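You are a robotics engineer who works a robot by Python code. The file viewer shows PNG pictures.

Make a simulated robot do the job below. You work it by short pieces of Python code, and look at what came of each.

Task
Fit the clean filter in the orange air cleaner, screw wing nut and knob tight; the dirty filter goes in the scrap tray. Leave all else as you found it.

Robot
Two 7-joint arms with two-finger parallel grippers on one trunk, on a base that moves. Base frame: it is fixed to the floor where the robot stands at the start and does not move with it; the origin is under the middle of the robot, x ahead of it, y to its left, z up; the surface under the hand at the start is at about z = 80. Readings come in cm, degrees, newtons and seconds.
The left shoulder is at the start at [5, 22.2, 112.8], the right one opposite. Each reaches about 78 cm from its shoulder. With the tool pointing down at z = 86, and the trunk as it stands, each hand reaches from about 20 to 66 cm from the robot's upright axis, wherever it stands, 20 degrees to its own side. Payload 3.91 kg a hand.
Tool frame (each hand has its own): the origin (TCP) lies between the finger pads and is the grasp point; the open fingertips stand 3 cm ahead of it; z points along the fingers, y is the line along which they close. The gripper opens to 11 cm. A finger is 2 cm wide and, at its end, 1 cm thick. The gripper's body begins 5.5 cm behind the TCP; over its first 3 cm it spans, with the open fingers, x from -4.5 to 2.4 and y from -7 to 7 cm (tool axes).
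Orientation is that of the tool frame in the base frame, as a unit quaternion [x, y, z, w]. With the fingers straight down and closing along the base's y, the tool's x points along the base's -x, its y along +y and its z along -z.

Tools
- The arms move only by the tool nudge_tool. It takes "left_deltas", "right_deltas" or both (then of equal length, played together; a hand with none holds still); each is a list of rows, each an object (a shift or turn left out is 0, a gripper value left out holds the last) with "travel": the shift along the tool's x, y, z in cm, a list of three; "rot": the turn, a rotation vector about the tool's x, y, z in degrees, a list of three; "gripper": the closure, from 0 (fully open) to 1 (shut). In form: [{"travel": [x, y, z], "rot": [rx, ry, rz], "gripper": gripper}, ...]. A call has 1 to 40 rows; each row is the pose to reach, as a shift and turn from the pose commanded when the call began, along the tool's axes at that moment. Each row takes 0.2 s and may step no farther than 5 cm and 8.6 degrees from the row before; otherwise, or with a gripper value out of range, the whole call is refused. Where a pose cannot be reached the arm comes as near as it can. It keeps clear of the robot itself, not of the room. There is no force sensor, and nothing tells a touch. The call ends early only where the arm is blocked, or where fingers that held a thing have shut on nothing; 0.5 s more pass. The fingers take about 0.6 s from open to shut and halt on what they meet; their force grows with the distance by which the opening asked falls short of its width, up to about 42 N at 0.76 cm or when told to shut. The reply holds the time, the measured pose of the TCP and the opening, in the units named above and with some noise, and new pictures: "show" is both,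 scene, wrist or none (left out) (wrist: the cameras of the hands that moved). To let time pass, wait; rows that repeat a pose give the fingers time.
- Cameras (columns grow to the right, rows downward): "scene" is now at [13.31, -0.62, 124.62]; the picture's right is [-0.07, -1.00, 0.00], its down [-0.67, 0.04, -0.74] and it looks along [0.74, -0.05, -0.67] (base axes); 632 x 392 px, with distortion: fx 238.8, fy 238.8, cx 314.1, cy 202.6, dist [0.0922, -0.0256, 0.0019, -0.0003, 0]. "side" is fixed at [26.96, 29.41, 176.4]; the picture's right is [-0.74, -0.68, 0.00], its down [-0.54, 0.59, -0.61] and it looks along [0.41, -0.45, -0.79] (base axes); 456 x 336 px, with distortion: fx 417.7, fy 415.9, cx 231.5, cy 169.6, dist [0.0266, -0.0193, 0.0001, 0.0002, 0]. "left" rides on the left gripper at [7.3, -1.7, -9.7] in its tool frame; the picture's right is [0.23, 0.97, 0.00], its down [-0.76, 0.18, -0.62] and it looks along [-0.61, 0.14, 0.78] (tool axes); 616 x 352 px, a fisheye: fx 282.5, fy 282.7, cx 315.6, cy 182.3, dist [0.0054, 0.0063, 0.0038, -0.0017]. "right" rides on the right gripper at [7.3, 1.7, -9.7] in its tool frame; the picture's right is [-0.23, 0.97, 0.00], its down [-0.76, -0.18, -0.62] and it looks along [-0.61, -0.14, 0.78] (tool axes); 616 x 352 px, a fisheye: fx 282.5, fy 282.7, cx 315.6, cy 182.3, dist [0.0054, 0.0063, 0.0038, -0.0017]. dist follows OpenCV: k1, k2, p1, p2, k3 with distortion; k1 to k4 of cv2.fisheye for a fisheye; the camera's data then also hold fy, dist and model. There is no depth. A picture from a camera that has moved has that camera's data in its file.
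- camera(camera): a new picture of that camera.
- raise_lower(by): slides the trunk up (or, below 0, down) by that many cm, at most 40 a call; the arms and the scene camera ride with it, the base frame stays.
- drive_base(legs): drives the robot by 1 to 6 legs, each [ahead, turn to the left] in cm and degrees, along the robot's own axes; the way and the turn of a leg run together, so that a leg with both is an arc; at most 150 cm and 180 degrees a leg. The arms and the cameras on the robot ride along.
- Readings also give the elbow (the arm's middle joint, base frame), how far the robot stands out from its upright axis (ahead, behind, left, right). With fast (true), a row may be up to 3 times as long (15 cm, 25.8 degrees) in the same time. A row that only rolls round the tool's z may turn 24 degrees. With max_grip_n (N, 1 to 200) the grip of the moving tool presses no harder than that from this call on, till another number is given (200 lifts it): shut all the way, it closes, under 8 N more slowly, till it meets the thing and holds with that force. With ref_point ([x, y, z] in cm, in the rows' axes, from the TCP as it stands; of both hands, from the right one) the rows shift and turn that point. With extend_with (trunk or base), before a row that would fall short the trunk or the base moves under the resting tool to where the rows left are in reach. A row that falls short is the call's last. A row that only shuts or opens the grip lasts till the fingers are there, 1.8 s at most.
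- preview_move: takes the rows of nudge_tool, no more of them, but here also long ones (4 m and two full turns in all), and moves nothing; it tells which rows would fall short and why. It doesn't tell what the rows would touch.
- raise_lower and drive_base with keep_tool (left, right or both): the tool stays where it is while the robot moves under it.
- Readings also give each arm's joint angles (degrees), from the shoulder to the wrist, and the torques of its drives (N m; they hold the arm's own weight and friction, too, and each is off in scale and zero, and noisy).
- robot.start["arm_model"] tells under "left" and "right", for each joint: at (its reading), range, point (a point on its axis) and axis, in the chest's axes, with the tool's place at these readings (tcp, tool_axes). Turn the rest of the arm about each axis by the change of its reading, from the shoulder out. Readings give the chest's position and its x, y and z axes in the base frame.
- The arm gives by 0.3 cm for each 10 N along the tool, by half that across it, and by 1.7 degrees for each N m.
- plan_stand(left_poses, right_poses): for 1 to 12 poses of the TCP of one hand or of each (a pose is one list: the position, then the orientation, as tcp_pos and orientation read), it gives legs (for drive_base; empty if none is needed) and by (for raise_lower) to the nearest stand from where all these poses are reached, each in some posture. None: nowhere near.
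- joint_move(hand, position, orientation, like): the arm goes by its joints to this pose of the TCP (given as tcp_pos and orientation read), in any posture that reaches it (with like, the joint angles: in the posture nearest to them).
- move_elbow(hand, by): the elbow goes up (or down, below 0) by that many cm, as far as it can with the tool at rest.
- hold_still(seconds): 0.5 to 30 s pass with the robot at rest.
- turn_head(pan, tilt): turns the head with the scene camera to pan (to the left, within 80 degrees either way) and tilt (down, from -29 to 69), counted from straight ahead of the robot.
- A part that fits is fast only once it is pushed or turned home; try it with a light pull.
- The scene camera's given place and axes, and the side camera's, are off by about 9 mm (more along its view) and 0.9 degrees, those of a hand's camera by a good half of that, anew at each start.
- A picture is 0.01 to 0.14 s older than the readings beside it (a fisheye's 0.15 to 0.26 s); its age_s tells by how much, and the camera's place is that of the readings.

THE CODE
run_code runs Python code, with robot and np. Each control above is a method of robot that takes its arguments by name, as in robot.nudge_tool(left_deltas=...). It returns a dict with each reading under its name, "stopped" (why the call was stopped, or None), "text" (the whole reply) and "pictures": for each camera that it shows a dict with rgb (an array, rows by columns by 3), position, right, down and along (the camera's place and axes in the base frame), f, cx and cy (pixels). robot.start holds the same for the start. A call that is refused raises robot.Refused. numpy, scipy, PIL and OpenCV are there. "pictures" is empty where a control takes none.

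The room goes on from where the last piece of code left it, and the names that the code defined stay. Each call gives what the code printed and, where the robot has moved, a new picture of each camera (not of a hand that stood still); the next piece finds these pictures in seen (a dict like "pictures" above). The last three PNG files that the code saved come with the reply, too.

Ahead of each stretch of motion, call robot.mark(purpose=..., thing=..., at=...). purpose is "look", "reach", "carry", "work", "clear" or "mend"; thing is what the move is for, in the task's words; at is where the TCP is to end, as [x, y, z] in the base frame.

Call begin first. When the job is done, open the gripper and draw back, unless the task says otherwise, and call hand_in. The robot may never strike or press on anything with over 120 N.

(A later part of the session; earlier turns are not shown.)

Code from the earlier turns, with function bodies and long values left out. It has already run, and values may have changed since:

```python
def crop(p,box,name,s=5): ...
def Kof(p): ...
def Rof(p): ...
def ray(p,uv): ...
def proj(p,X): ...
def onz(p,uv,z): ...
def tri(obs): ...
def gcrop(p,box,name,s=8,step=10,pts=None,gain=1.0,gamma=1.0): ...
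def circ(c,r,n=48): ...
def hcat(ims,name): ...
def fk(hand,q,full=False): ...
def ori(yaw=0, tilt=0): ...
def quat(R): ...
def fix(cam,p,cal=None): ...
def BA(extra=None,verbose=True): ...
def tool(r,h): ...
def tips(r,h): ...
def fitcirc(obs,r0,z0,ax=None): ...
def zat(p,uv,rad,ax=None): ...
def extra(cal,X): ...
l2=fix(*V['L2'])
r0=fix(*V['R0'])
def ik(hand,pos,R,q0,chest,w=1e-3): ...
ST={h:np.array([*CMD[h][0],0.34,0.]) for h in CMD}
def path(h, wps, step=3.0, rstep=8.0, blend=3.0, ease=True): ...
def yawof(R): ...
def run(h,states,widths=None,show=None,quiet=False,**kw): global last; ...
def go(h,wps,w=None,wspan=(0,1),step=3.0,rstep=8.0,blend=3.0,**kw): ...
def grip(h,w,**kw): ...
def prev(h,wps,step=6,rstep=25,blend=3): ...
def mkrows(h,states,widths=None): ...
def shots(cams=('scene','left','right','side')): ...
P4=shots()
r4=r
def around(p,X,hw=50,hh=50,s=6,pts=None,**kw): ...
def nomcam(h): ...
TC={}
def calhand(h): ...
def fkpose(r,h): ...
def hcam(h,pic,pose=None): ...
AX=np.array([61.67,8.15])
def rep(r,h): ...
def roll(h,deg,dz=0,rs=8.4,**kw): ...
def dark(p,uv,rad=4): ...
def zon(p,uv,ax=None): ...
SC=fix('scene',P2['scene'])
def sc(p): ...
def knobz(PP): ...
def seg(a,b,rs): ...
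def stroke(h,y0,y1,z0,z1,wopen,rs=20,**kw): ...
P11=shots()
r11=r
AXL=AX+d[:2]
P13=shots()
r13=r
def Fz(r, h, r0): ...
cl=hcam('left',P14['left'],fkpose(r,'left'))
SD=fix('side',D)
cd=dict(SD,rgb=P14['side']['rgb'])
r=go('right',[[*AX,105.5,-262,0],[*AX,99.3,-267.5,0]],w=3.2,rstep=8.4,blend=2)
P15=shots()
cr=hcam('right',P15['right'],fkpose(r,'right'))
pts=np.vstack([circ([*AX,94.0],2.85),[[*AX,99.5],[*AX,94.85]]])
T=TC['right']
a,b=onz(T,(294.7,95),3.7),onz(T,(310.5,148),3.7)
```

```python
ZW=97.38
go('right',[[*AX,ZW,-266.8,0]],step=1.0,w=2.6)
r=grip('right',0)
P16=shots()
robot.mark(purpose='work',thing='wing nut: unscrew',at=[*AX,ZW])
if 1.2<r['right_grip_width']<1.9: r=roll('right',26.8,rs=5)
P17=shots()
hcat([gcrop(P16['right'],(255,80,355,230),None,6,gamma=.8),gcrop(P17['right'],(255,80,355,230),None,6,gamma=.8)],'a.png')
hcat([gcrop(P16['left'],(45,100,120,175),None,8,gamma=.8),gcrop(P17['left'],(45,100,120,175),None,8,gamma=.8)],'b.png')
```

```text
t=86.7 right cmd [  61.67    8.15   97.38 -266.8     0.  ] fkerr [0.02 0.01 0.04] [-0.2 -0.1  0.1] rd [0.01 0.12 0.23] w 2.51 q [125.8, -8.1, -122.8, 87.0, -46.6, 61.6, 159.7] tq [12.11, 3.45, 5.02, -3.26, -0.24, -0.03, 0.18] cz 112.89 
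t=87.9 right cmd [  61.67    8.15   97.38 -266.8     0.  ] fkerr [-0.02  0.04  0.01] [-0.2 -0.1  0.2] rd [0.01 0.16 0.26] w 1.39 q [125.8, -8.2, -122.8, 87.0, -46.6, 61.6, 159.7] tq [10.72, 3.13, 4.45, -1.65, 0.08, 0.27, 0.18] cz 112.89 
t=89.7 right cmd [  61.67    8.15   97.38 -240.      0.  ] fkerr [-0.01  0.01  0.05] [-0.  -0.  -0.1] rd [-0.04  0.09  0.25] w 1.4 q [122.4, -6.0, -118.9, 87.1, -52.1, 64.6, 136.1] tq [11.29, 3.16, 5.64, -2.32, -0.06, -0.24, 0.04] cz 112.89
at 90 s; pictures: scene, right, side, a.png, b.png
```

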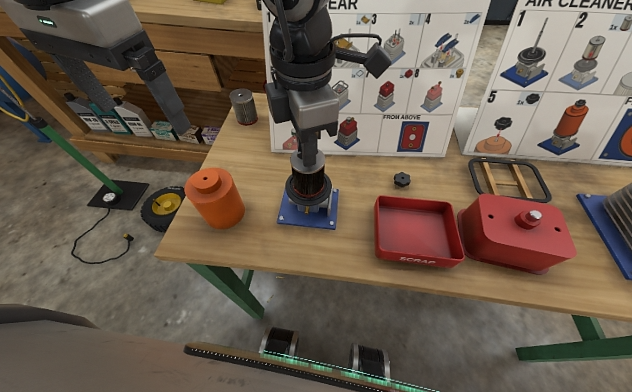

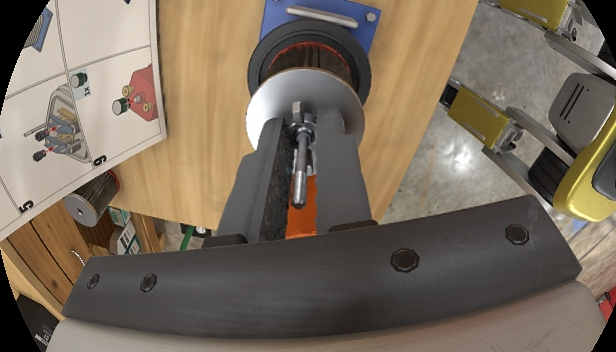

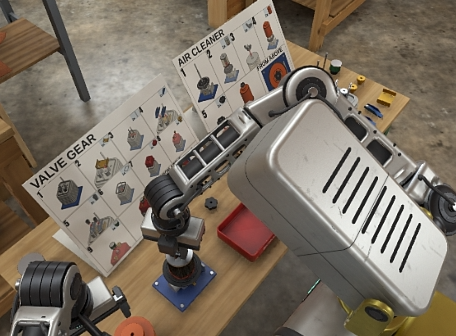

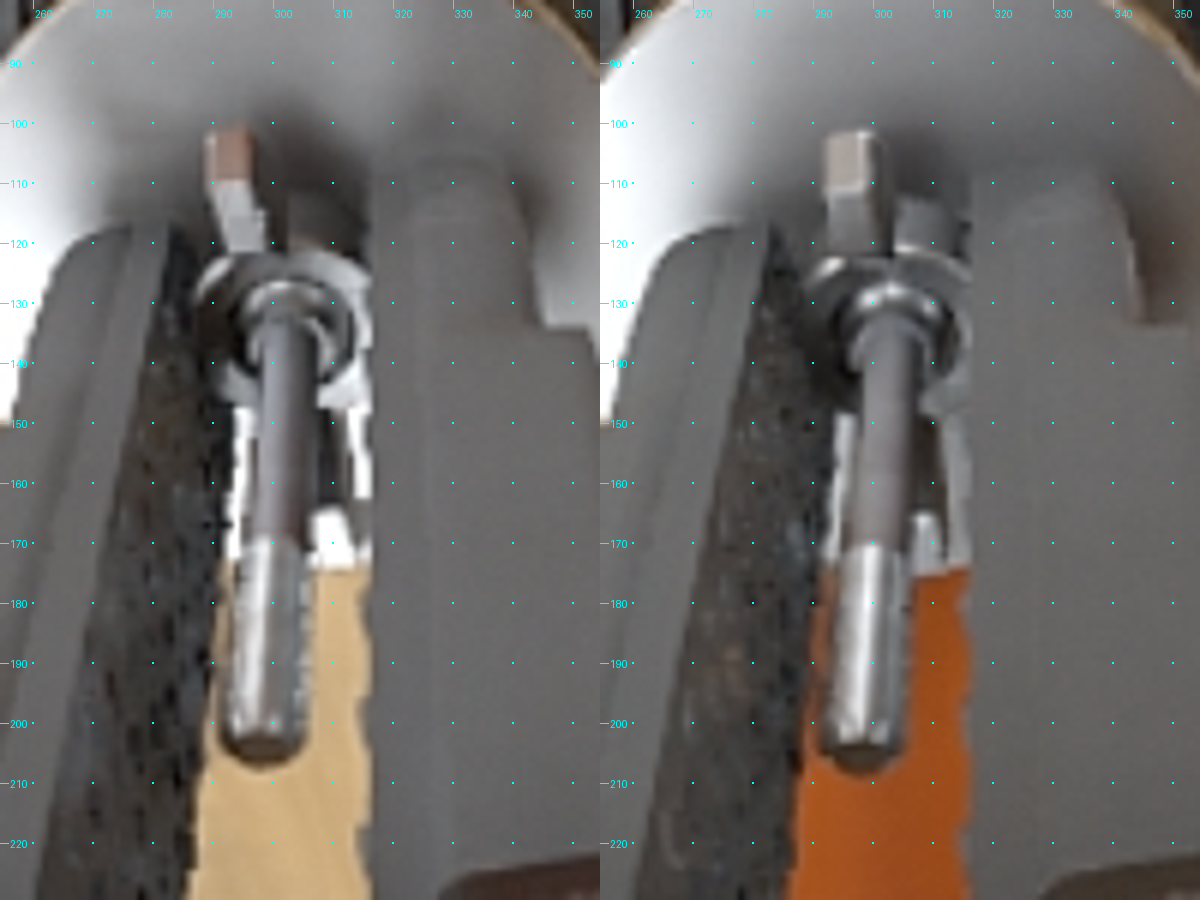

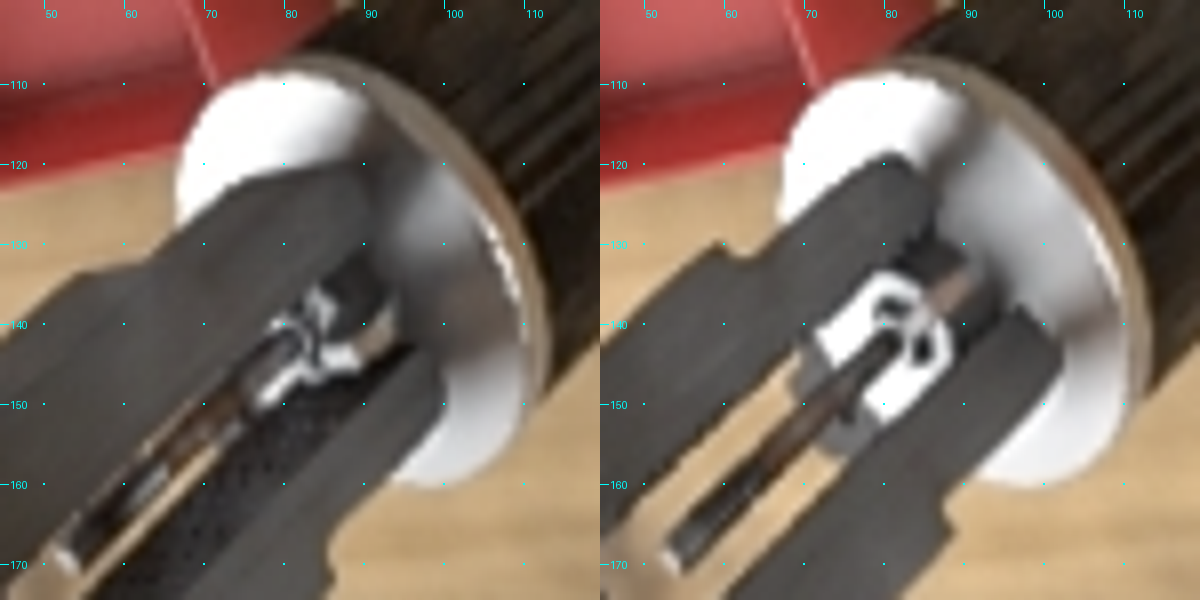

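```python
r=run('right',seg(ST['right'],[*AX,ZW+0.09+0.2,75,0],20))
PP=shots(('right','left'));ims=[gcrop(PP['right'],(265,85,345,220),None,6,gamma=.8)]
nw=1
def wz(PP): return None
r=stroke('right',-285,75,ZW+0.1,ZW+0.2+0.28,4.4,rs=22);nw+=1
PP=shots(('right','left'));ims+=[gcrop(PP['right'],(265,85,345,220),None,6,gamma=.8),gcrop(PP['left'],(45,100,120,175),None,7,gamma=.8)]
hcat(ims,'a.png')
```

```text
t=93.4 right cmd [61.67  8.15 97.67 75.    0.  ] fkerr [-0.01 -0.05 -0.01] [ 0.  -0.4 -0.3] rd [-0.04  0.25 -0.07] w 1.37 q [98.8, 1.0, -92.3, 87.5, -81.5, 88.2, -168.2] tq [12.26, -0.02, 6.7, 1.21, 0.72, 0.23, 0.03] cz 112.76 
t=102.0 right cmd [61.67  8.15 97.86 75.    0.  ] fkerr [-0.04 -0.07 -0.3 ] [ 0.2 -0.1 -0.1] rd [-0.03  0.23 -0.23] w 1.37 q [98.7, 1.1, -92.4, 87.5, -81.3, 88.0, -168.5] tq [13.95, 1.08, 8.57, -0.22, 0.22, 0.23, 0.08] cz 112.81
at 102 s; pictures: scene, right, side, a.png
```

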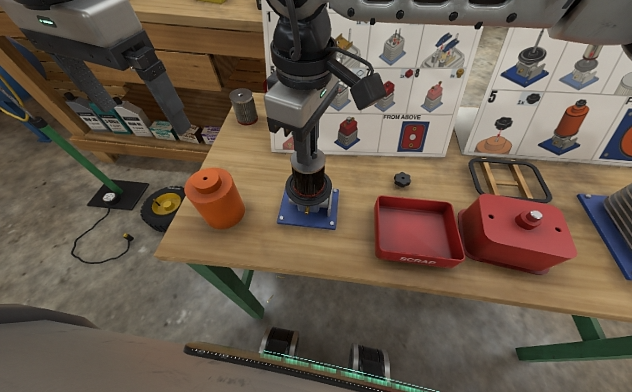

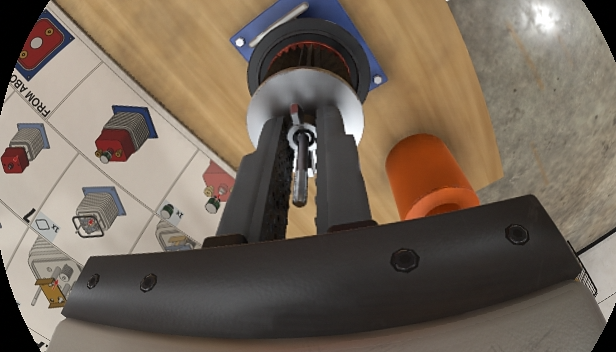

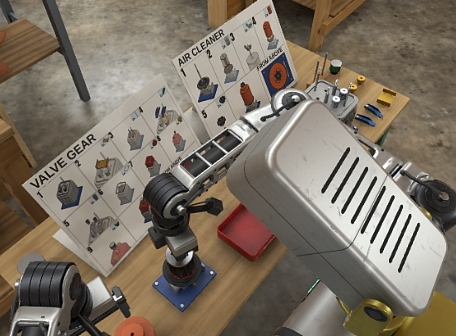

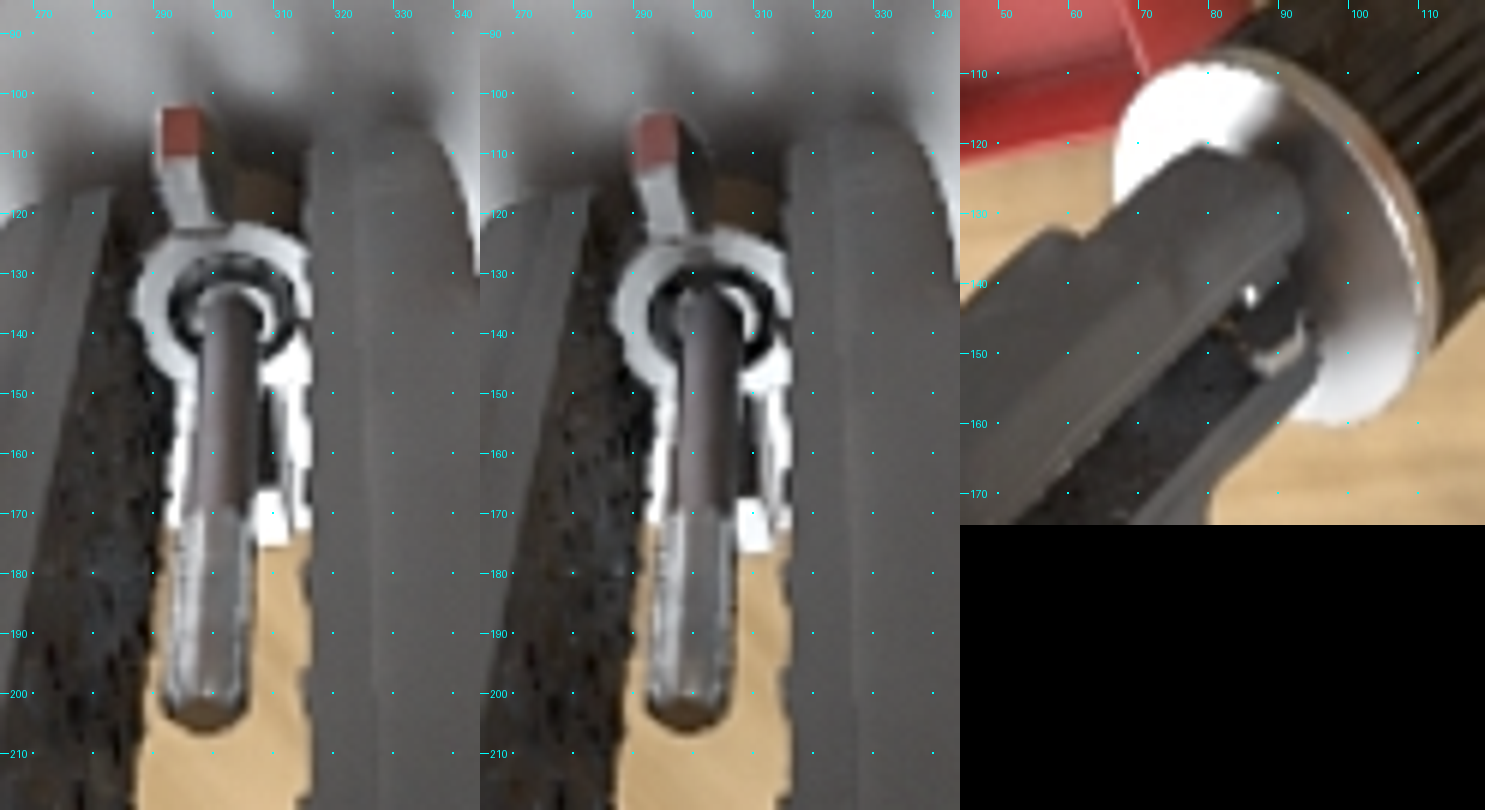

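```python
def tipv(p):
    g=p['rgb'][150:230,297:302].astype(float).mean(1);tab=g[-12:-4].mean(0);d=np.linalg.norm(g-tab,axis=1)
    i=len(d)-13
    while i>0 and d[i]<50:i-=1
    return round(150+i+(d[i]-50)/(d[i]-d[i+1]),1)
v0=tipv(PP['right']);print(v0)
ims=[]
for i in range(3):
    r=stroke('right',-285,75,ZW+0.1,ZW+0.2+0.3,4.4,rs=22);nw+=1
    PP=shots(('right','left'));v=tipv(PP['right']);print(nw,v);ims+=[gcrop(PP['right'],(265,85,345,220),None,6,gamma=.8)]
    if v<v0-3 or fkpose(r,'right')[0][2]-ST['right'][2]>-0.08: break
hcat(ims,'a.png')
```

```text
207.6
t=110.7 right cmd [61.67  8.15 97.88 75.    0.  ] fkerr [-0.03 -0.03 -0.33] [-0.1 -0.3  0.3] rd [-0.04  0.25 -0.25] w 1.37 q [98.8, 0.9, -92.5, 87.4, -81.4, 88.1, -168.8] tq [14.13, -0.58, 8.77, 0.36, 0.53, 0.15, 0.06] cz 112.83 
3 206.8
t=119.3 right cmd [61.67  8.15 97.88 75.    0.  ] fkerr [ 0.02 -0.09 -0.06] [ 0.2  0.1 -0.2] rd [-0.21  0.03 -0.01] w 1.37 q [99.3, 1.1, -92.6, 87.2, -80.5, 87.9, -168.7] tq [12.74, -0.15, 6.78, -0.05, 0.35, 0.24, 0.12] cz 112.76 
4 203.7
at 119 s; pictures: scene, side, a.png
```

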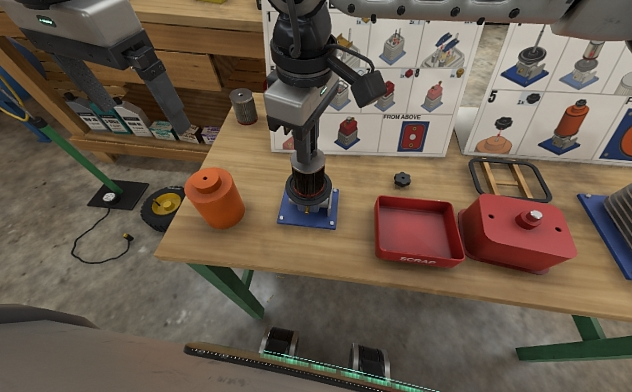

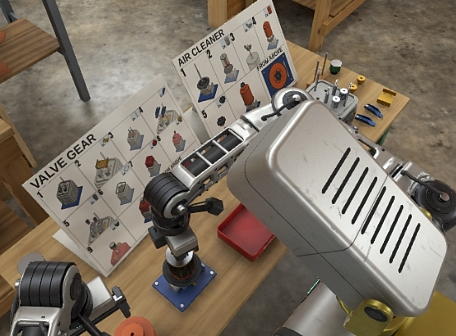

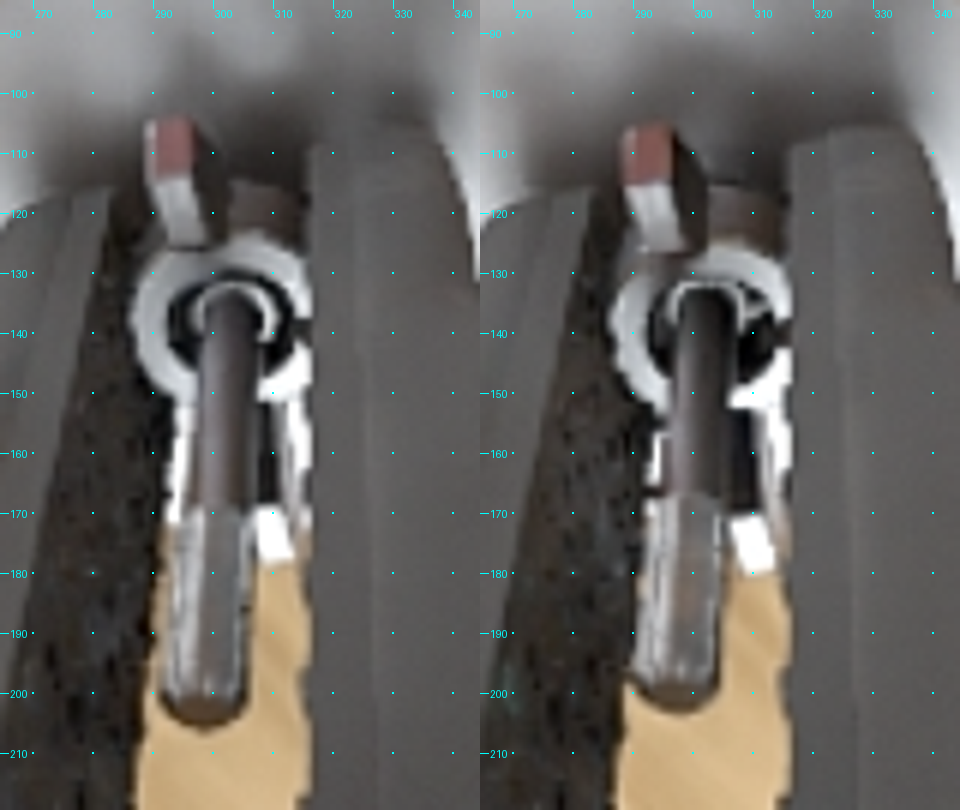

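```python
PWfree=PP
robot.mark(purpose='carry',thing='wing nut: off the stud, held aside',at=[64,-29,106])
r=go('right',[[*AX,99.0,75,0]],step=0.5)
assert fkpose(r,'right')[0][2]>98.7
r=go('right',[[*AX,104.8,75,0]],step=1.3)
P18=shots(('right','left','scene'));r18=r
r=go('right',[[*AX,106.5,70,0],[64,-29,106,22,0]],step=4,blend=3)
P19=shots();r19=r
hcat([gcrop(P18['right'],(265,85,345,190),None,7,gamma=.8),gcrop(P19['right'],(265,85,345,190),None,7,gamma=.8),gcrop(P18['scene'],(285,95,330,170),None,9,gamma=.8)],'a.png')
gcrop(sc(P19['scene']),(270,120,480,280),'b.png',6,gamma=.7)
```

```text
t=120.5 right cmd [61.67  8.15 99.   75.    0.  ] fkerr [ 0.03 -0.02 -0.03] [ 0.1  0.1 -0.1] rd [-0.04 -0.01  0.01] w 1.37 q [100.3, 0.9, -91.6, 86.6, -79.5, 89.1, -169.1] tq [12.72, 0.94, 6.6, -0.36, -0.29, 0.0, 0.12] cz 112.76 
t=122.0 right cmd [ 61.67   8.15 104.8   75.     0.  ] fkerr [ 0.02 -0.02 -0.01] [ 0.1  0.1 -0.1] rd [-0.2   0.   -0.03] w 1.37 q [105.4, 0.4, -86.7, 83.4, -74.9, 94.9, -170.4] tq [13.34, 1.45, 6.62, -1.43, -0.18, 0.07, 0.11] cz 112.76 
t=125.2 right cmd [ 64. -29. 106.  22.   0.] fkerr [-0.17 -0.15 -0.13] [ 0.1 -0.1  0.1] rd [-0.19 -0.09 -0.16] w 1.37 q [109.8, 63.2, -91.1, 106.9, -76.4, 103.0, -156.6] tq [10.81, -2.7, 6.8, -0.66, -0.15, 0.05, 0.16] cz 112.66
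at 125 s; pictures: scene, right, side, a.png, b.png
```

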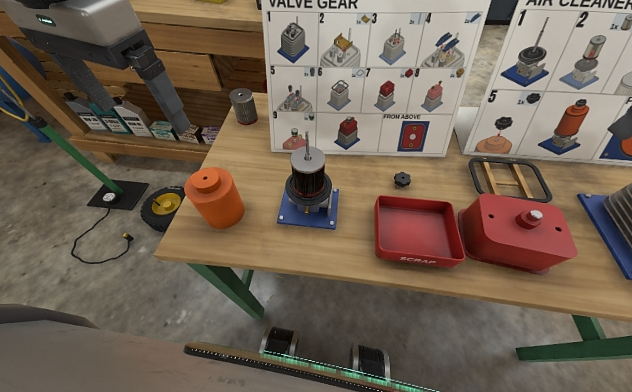

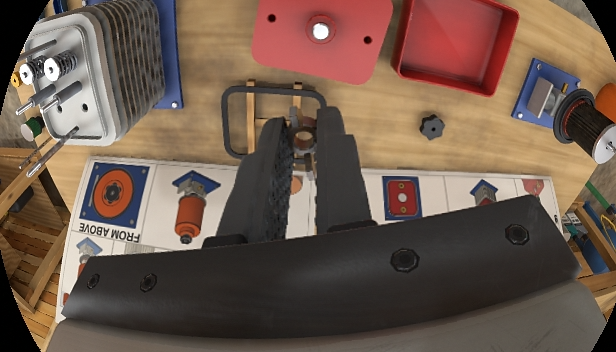

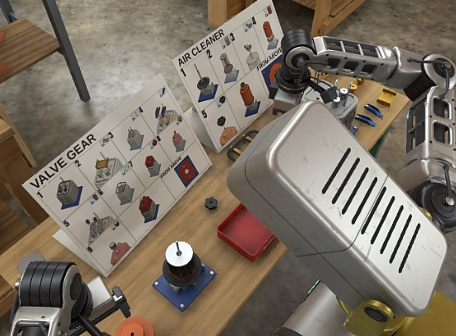

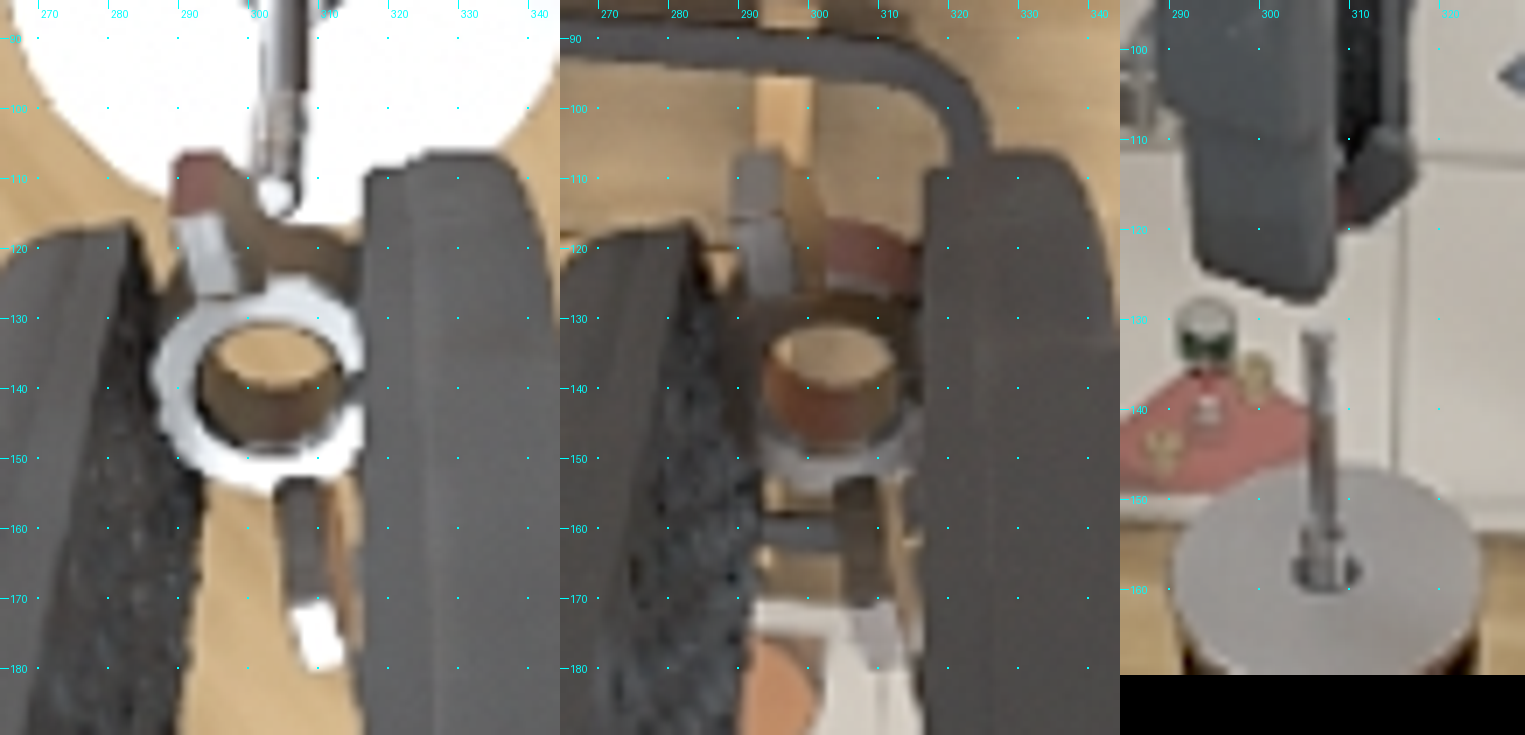

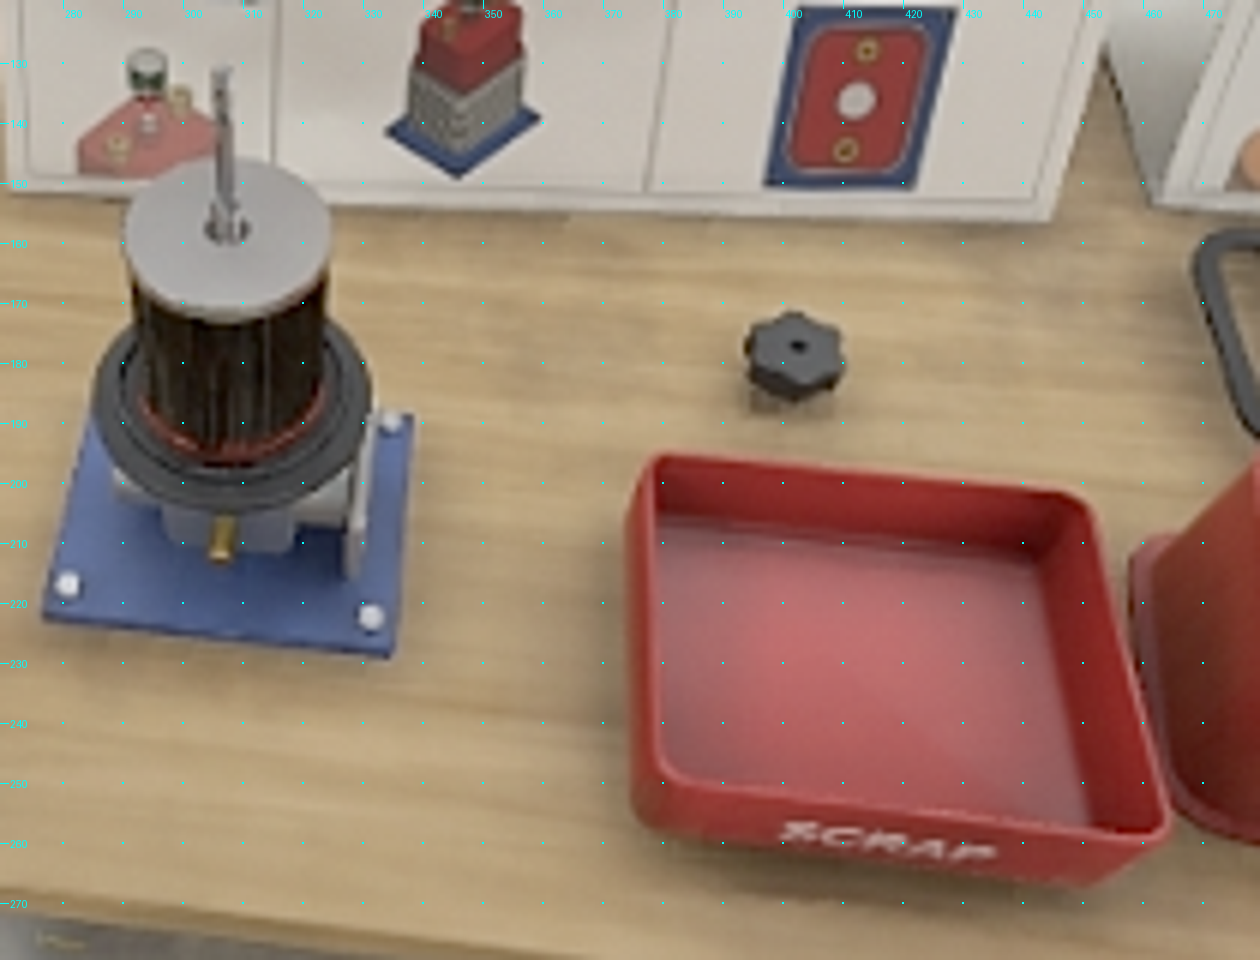

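```python
cr=hcam('right',P19['right'],fkpose(r19,'right'))
tc=[tri([(SC,a),(r0,b)]) for a,b in (((378.5,196),(407.3,126)),((450.5,202.5),(324,145)),((463.8,257.5),(302.5,78)),((380,248.5),(397.7,57)))];print(tc)
TR=np.mean([t[0] for t in tc],0);print(TR)
c11=hcam('left',P11['left'],fkpose(r11,'left'));c13=hcam('left',P13['left'],fkpose(r13,'left'));c3=hcam('left',P4['left'],fkpose(r4,'left'))
o=[(c11,dark(P11['left'],(546.5,228),3)),(c13,dark(P13['left'],(499.5,163.5),3)),(c3,dark(P4['left'],(268.5,236),3)),(SC,(240.2,94)),(SD,(30.4,263.7)),(l2,(313.3,230.2))]
print([x[1] for x in o],tri(o))
print('dirty bottom',zat(SC,(307,197.5),2.85))
TL=18
def fg(c,ztop,yaw): return [c[0]-0.55*np.cos(np.radians(yaw)),c[1]-0.55*np.sin(np.radians(yaw)),ztop+0.35,yaw,TL]
prev('left',[fg(AXL,104,-35),fg(AXL,94.1,-35),fg(AXL,108.5,-35),fg(TR,106,-45),fg(TR,87,-45),fg(TR,104,-45),fg([66,15],107,-20),fg([82,31],100,0),fg([87,30.6],86.6,0),fg([84,31],104,0),fg(AXL,108.5,-35)],step=8)
```

```text
[(array([64.01, -5.66, 83.6 ]), [0.05, 0.05]), (array([ 64.63, -18.92,  83.98]), [0.01, 0.01]), (array([ 53.5 , -19.5 ,  84.12]), [0.1, 0.1]), (array([52.89, -6.26, 83.53]), [0.12, 0.12])]
[ 58.7575 -12.585   83.8075]
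[array([545.31, 227.94]), array([499.15, 161.61]), array([267.91, 233.11]), (240.2, 94), (30.4, 263.7), (313.3, 230.2)] (array([87.23, 30.52, 86.45]), [0.21, 0.16, 0.22, 0.26, 0.12, 0.12])
dirty bottom [58.84  7.79 86.7 ]
26 every row is in reach
at 125 s; pictures: scene, side
```

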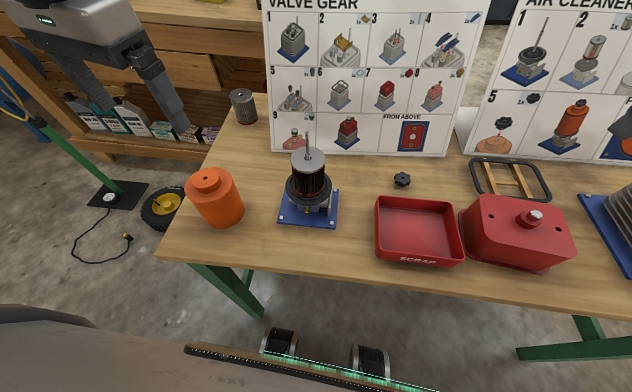

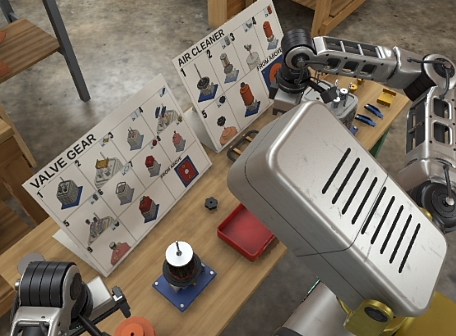

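```python
g=fg(AXL,94.1,-35)
robot.mark(purpose='reach',thing='dirty filter',at=g[:3])
r=go('left',[fg(AXL,104.5,-35),g],w=8.5,step=3,blend=2.5)
P20=shots();r20=r
cl=hcam('left',P20['left'])
pts=np.vstack([circ([*AXL,94.1],2.85),[[*AXL,99.5],[*AXL,94.1]]])
hcat([gcrop(cl,(230,90,410,280),None,5,20,pts=pts,gamma=.8),gcrop(P20['scene'],(260,100,350,210),None,6,gamma=.8)],'a.png')
```

```text
t=128.1 left cmd [ 61.11   8.33  94.45 -35.    18.  ] fkerr [-0.03 -0.13  0.13] [-0.1  0.3 -0.2] rd [-0.12 -0.08 -0.12] w 8.52 q [101.4, 39.4, -102.3, 125.9, 80.0, -69.5, 53.4] tq [14.36, -0.74, 6.99, 0.05, -0.36, -0.08, -0.08] cz 112.5
at 128 s; pictures: scene, left, side, a.png
```

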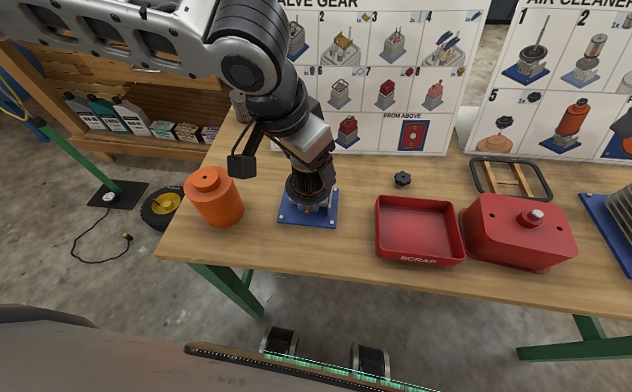

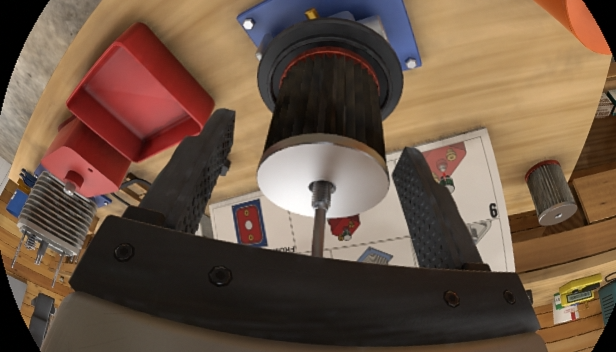

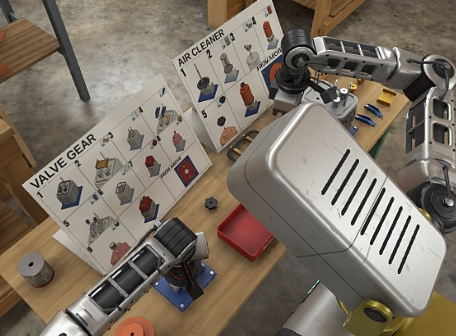

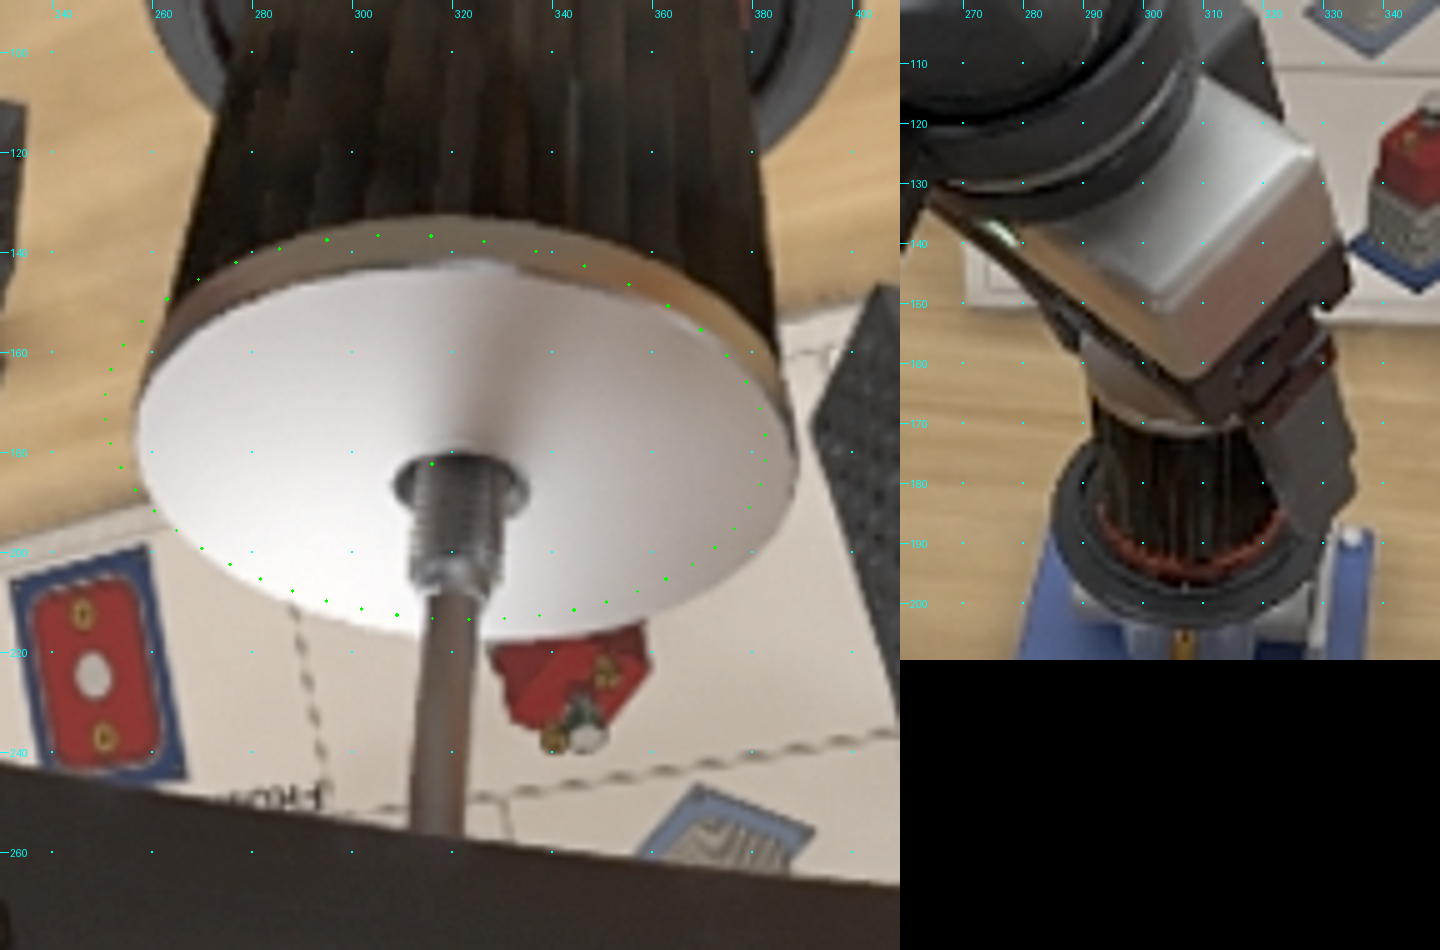

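```python
h=onz(cl,(321.8,187.3),94.25);print(h)
AXF=AXL+0.8*(h[:2]-AXL);g=fg(AXF,94.1,-35)
r=run('left',[g]*2,[6.8,0],max_grip_n=22)
P21=shots(('left','scene'));r21=r
robot.mark(purpose='carry',thing='dirty filter: to the scrap tray',at=fg(TR,86.9,-45)[:3])
r=run('left',[fg(AXF,z,-35) for z in (94.6,95.6,97,99,101,103,105,107,108.2,108.8)])
P22=shots();r22=r
hcat([gcrop(P21['left'],(240,90,400,260),None,4,20,gamma=.8),gcrop(P22['left'],(240,90,400,260),None,4,20,gamma=.8)],'a.png')
gcrop(P22['scene'],(260,60,350,230),'b.png',6,gamma=.7)
```

```text
[61.78370336  8.20489791 94.25      ]
t=129.7 left cmd [ 61.29   8.48  94.45 -35.    18.  ] fkerr [ 0.08 -0.11  0.14] [-0.  -0.3 -0.1] rd [ 0.06  0.01 -0.01] w 5.65 q [101.3, 39.7, -102.3, 125.8, 79.4, -69.5, 53.2] tq [14.69, -1.21, 6.89, -0.36, -0.39, 0.01, -0.14] cz 112.53 
t=132.1 left cmd [ 61.29   8.48 109.15 -35.    18.  ] fkerr [ 0.17 -0.05  0.02] [-0.  -0.3 -0.2] rd [0.08 0.04 0.  ] w 5.65 q [115.5, 39.2, -88.3, 118.0, 103.0, -83.3, 45.0] tq [14.55, -2.43, 7.05, -1.97, -0.33, -0.02, -0.08] cz 112.86
at 132 s; pictures: scene, left, side, a.png, b.png
```

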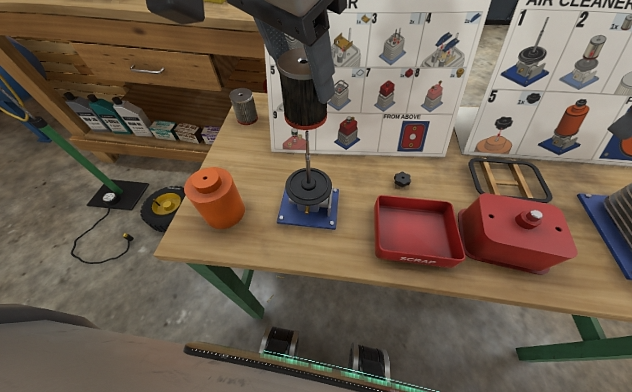

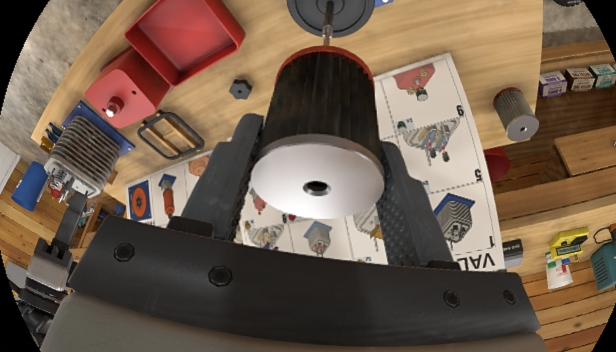

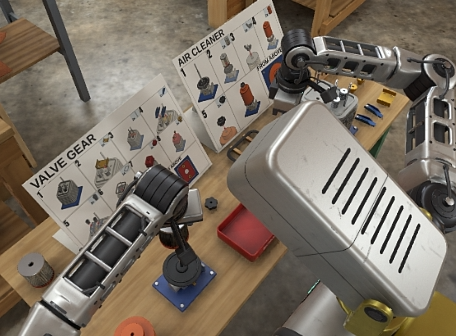

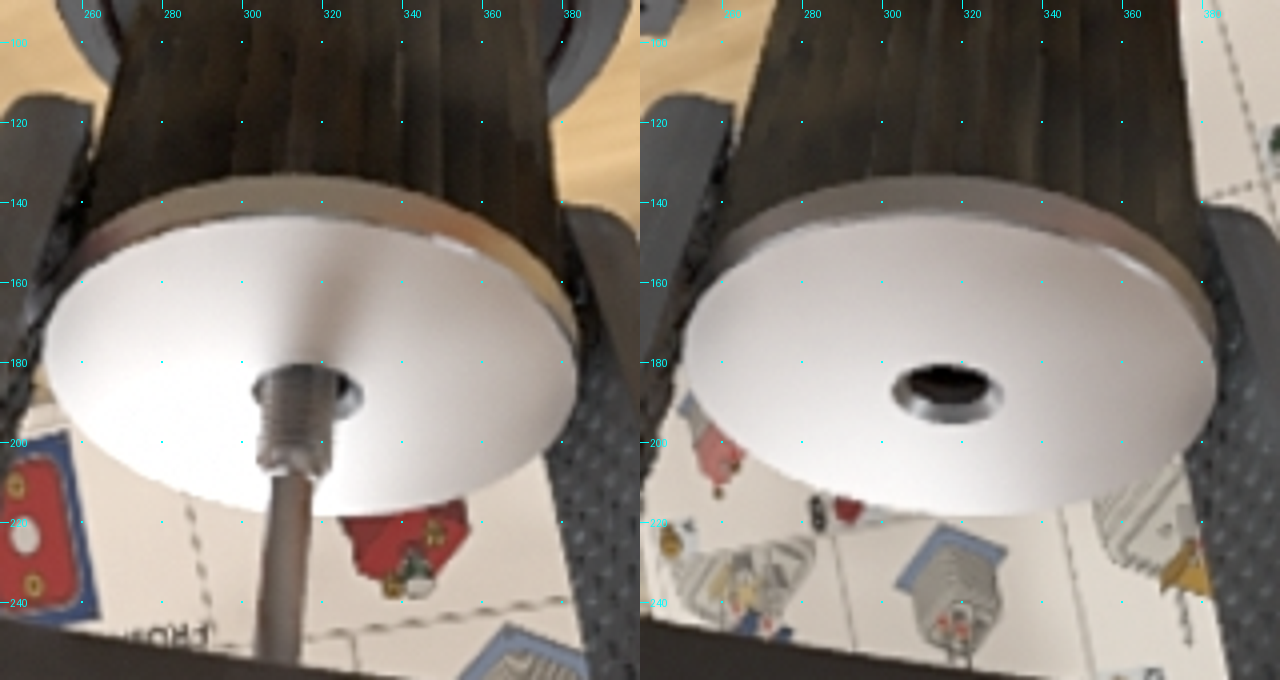

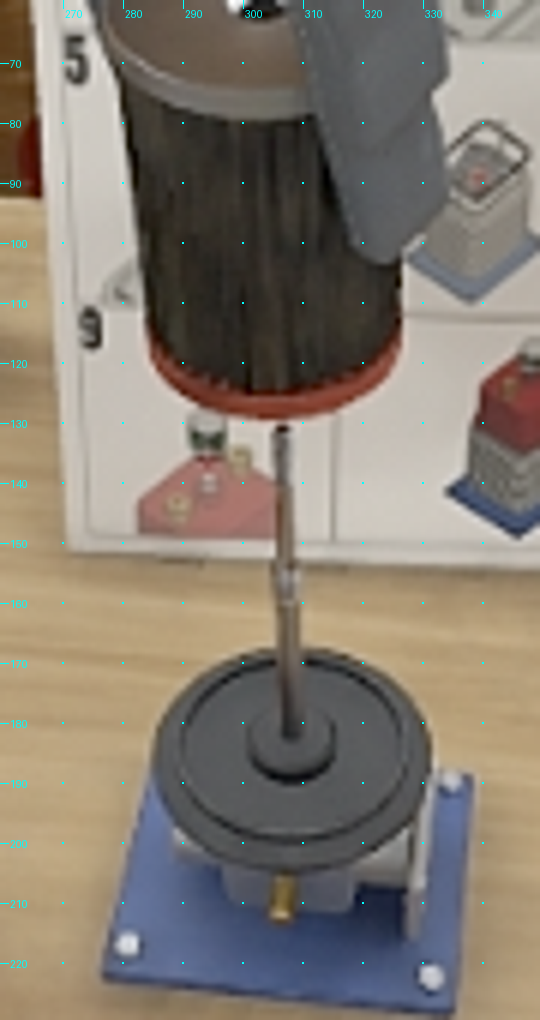

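```python
r=go('left',[fg([60.3,-1],108.8,-40),fg(TR,105,-45),fg(TR,88.2,-45)],step=3.2,blend=4);r0_=r
r=go('left',[fg(TR,86.7,-45)],step=0.6);print(Fz(r,'left',r0_))
PP=shots();print(dark(PP['left'],(316.5,186),9),dark(P22['left'],(316.5,186),9))
gcrop(PP['scene'],(340,150,480,280),'a.png',6,gamma=.7)
```

```text
t=135.1 left cmd [ 58.37 -12.2   88.55 -45.    18.  ] fkerr [ 0.27 -0.15 -0.02] [-0.2 -0.1 -0.1] rd [ 0.25 -0.17 -0.1 ] w 5.65 q [97.4, -2.9, -108.0, 100.1, 77.3, -61.2, 62.7] tq [15.41, -0.16, 7.23, -0.12, -0.46, -0.01, -0.12] cz 112.82 
t=136.1 left cmd [ 58.37 -12.2   87.05 -45.    18.  ] fkerr [ 0.22 -0.23  0.24] [-0.3 -0.2  0. ] rd [ 0.19 -0.21  0.31] w 5.65 q [96.0, -3.4, -109.2, 99.6, 75.4, -60.4, 63.6] tq [11.97, -0.63, 4.73, -0.37, -0.14, -0.12, -0.16] cz 112.84 
[-0.7  1.3  9.7]
[316.38 185.71] [316.64 185.35]
at 136 s; pictures: scene, left, side, a.png
```

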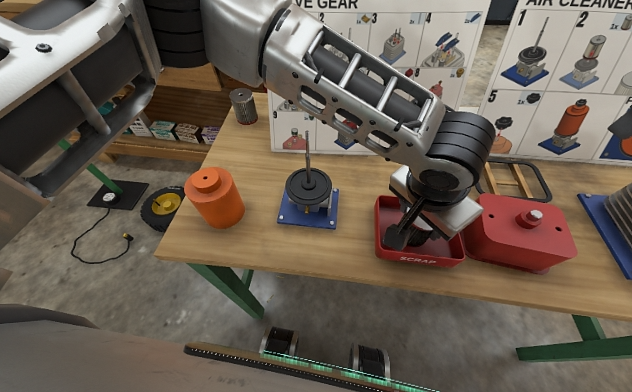

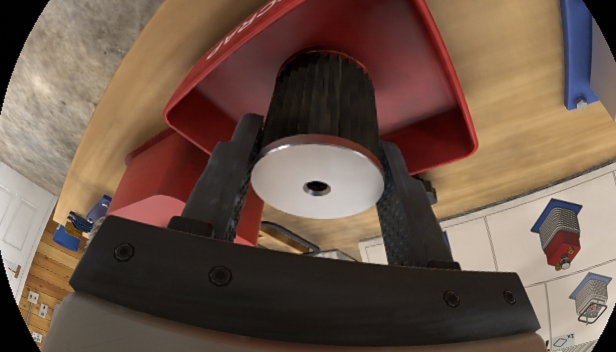

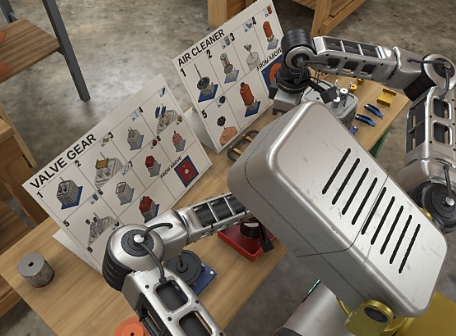

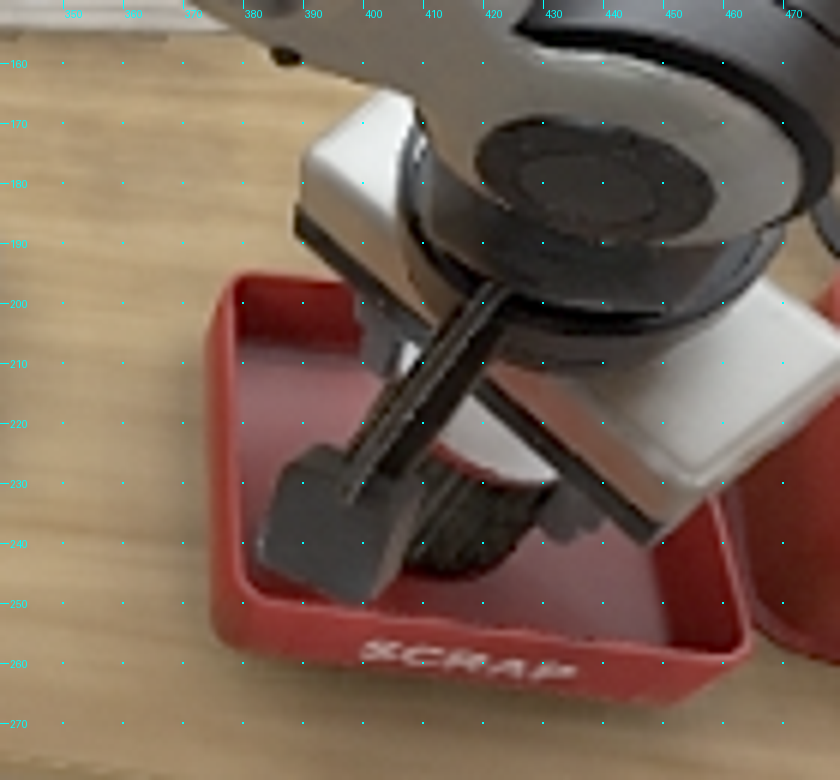

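```python
robot.mark(purpose='clear',thing='dirty filter',at=fg(TR,104,-45)[:3])
r=run('left',[fg(TR,86.9,-45)]*2,[6.2,8.5])
CF=np.array([87.1,30.55])
robot.mark(purpose='reach',thing='clean filter',at=fg(CF,86.45,0)[:3])
r=go('left',[fg(TR,105.5,-45),fg([66,17],106,-20),fg([80,30.8],101,0),fg(CF-[1.6,0],91.6,0)],step=3.8,blend=5)
P23=shots();r23=r
cl=hcam('left',P23['left'])
pts=np.vstack([circ([*CF,86.55],2.85),[[*CF,86.55]],circ([*CF,79.6],2.85)])
hcat([gcrop(cl,(240,50,400,200),None,6,10,pts=pts,gamma=.8),gcrop(P23['scene'],(200,20,300,140),None,6,gamma=.8)],'a.png')
```

```text
t=136.7 left cmd [ 58.37 -12.2   87.25 -45.    18.  ] fkerr [ 0.23 -0.09 -0.06] [0.2 0.2 0. ] rd [ 0.05 -0.01 -0.17] w 8.49 q [95.9, -3.4, -109.2, 99.3, 76.1, -60.7, 63.0] tq [15.77, -0.34, 7.13, -0.04, -0.35, -0.05, -0.1] cz 112.82 
t=141.6 left cmd [84.95 30.55 91.95  0.   18.  ] fkerr [ 0.18 -0.1   0.06] [-0.2 -0.  -0. ] rd [-0.06  0.13 -0.01] w 8.49 q [93.6, 39.5, -102.6, 63.6, 89.7, -65.5, 25.1] tq [20.32, -0.82, 6.45, -0.18, -0.41, 0.12, -0.08] cz 112.87
at 142 s; pictures: scene, left, side, a.png
```

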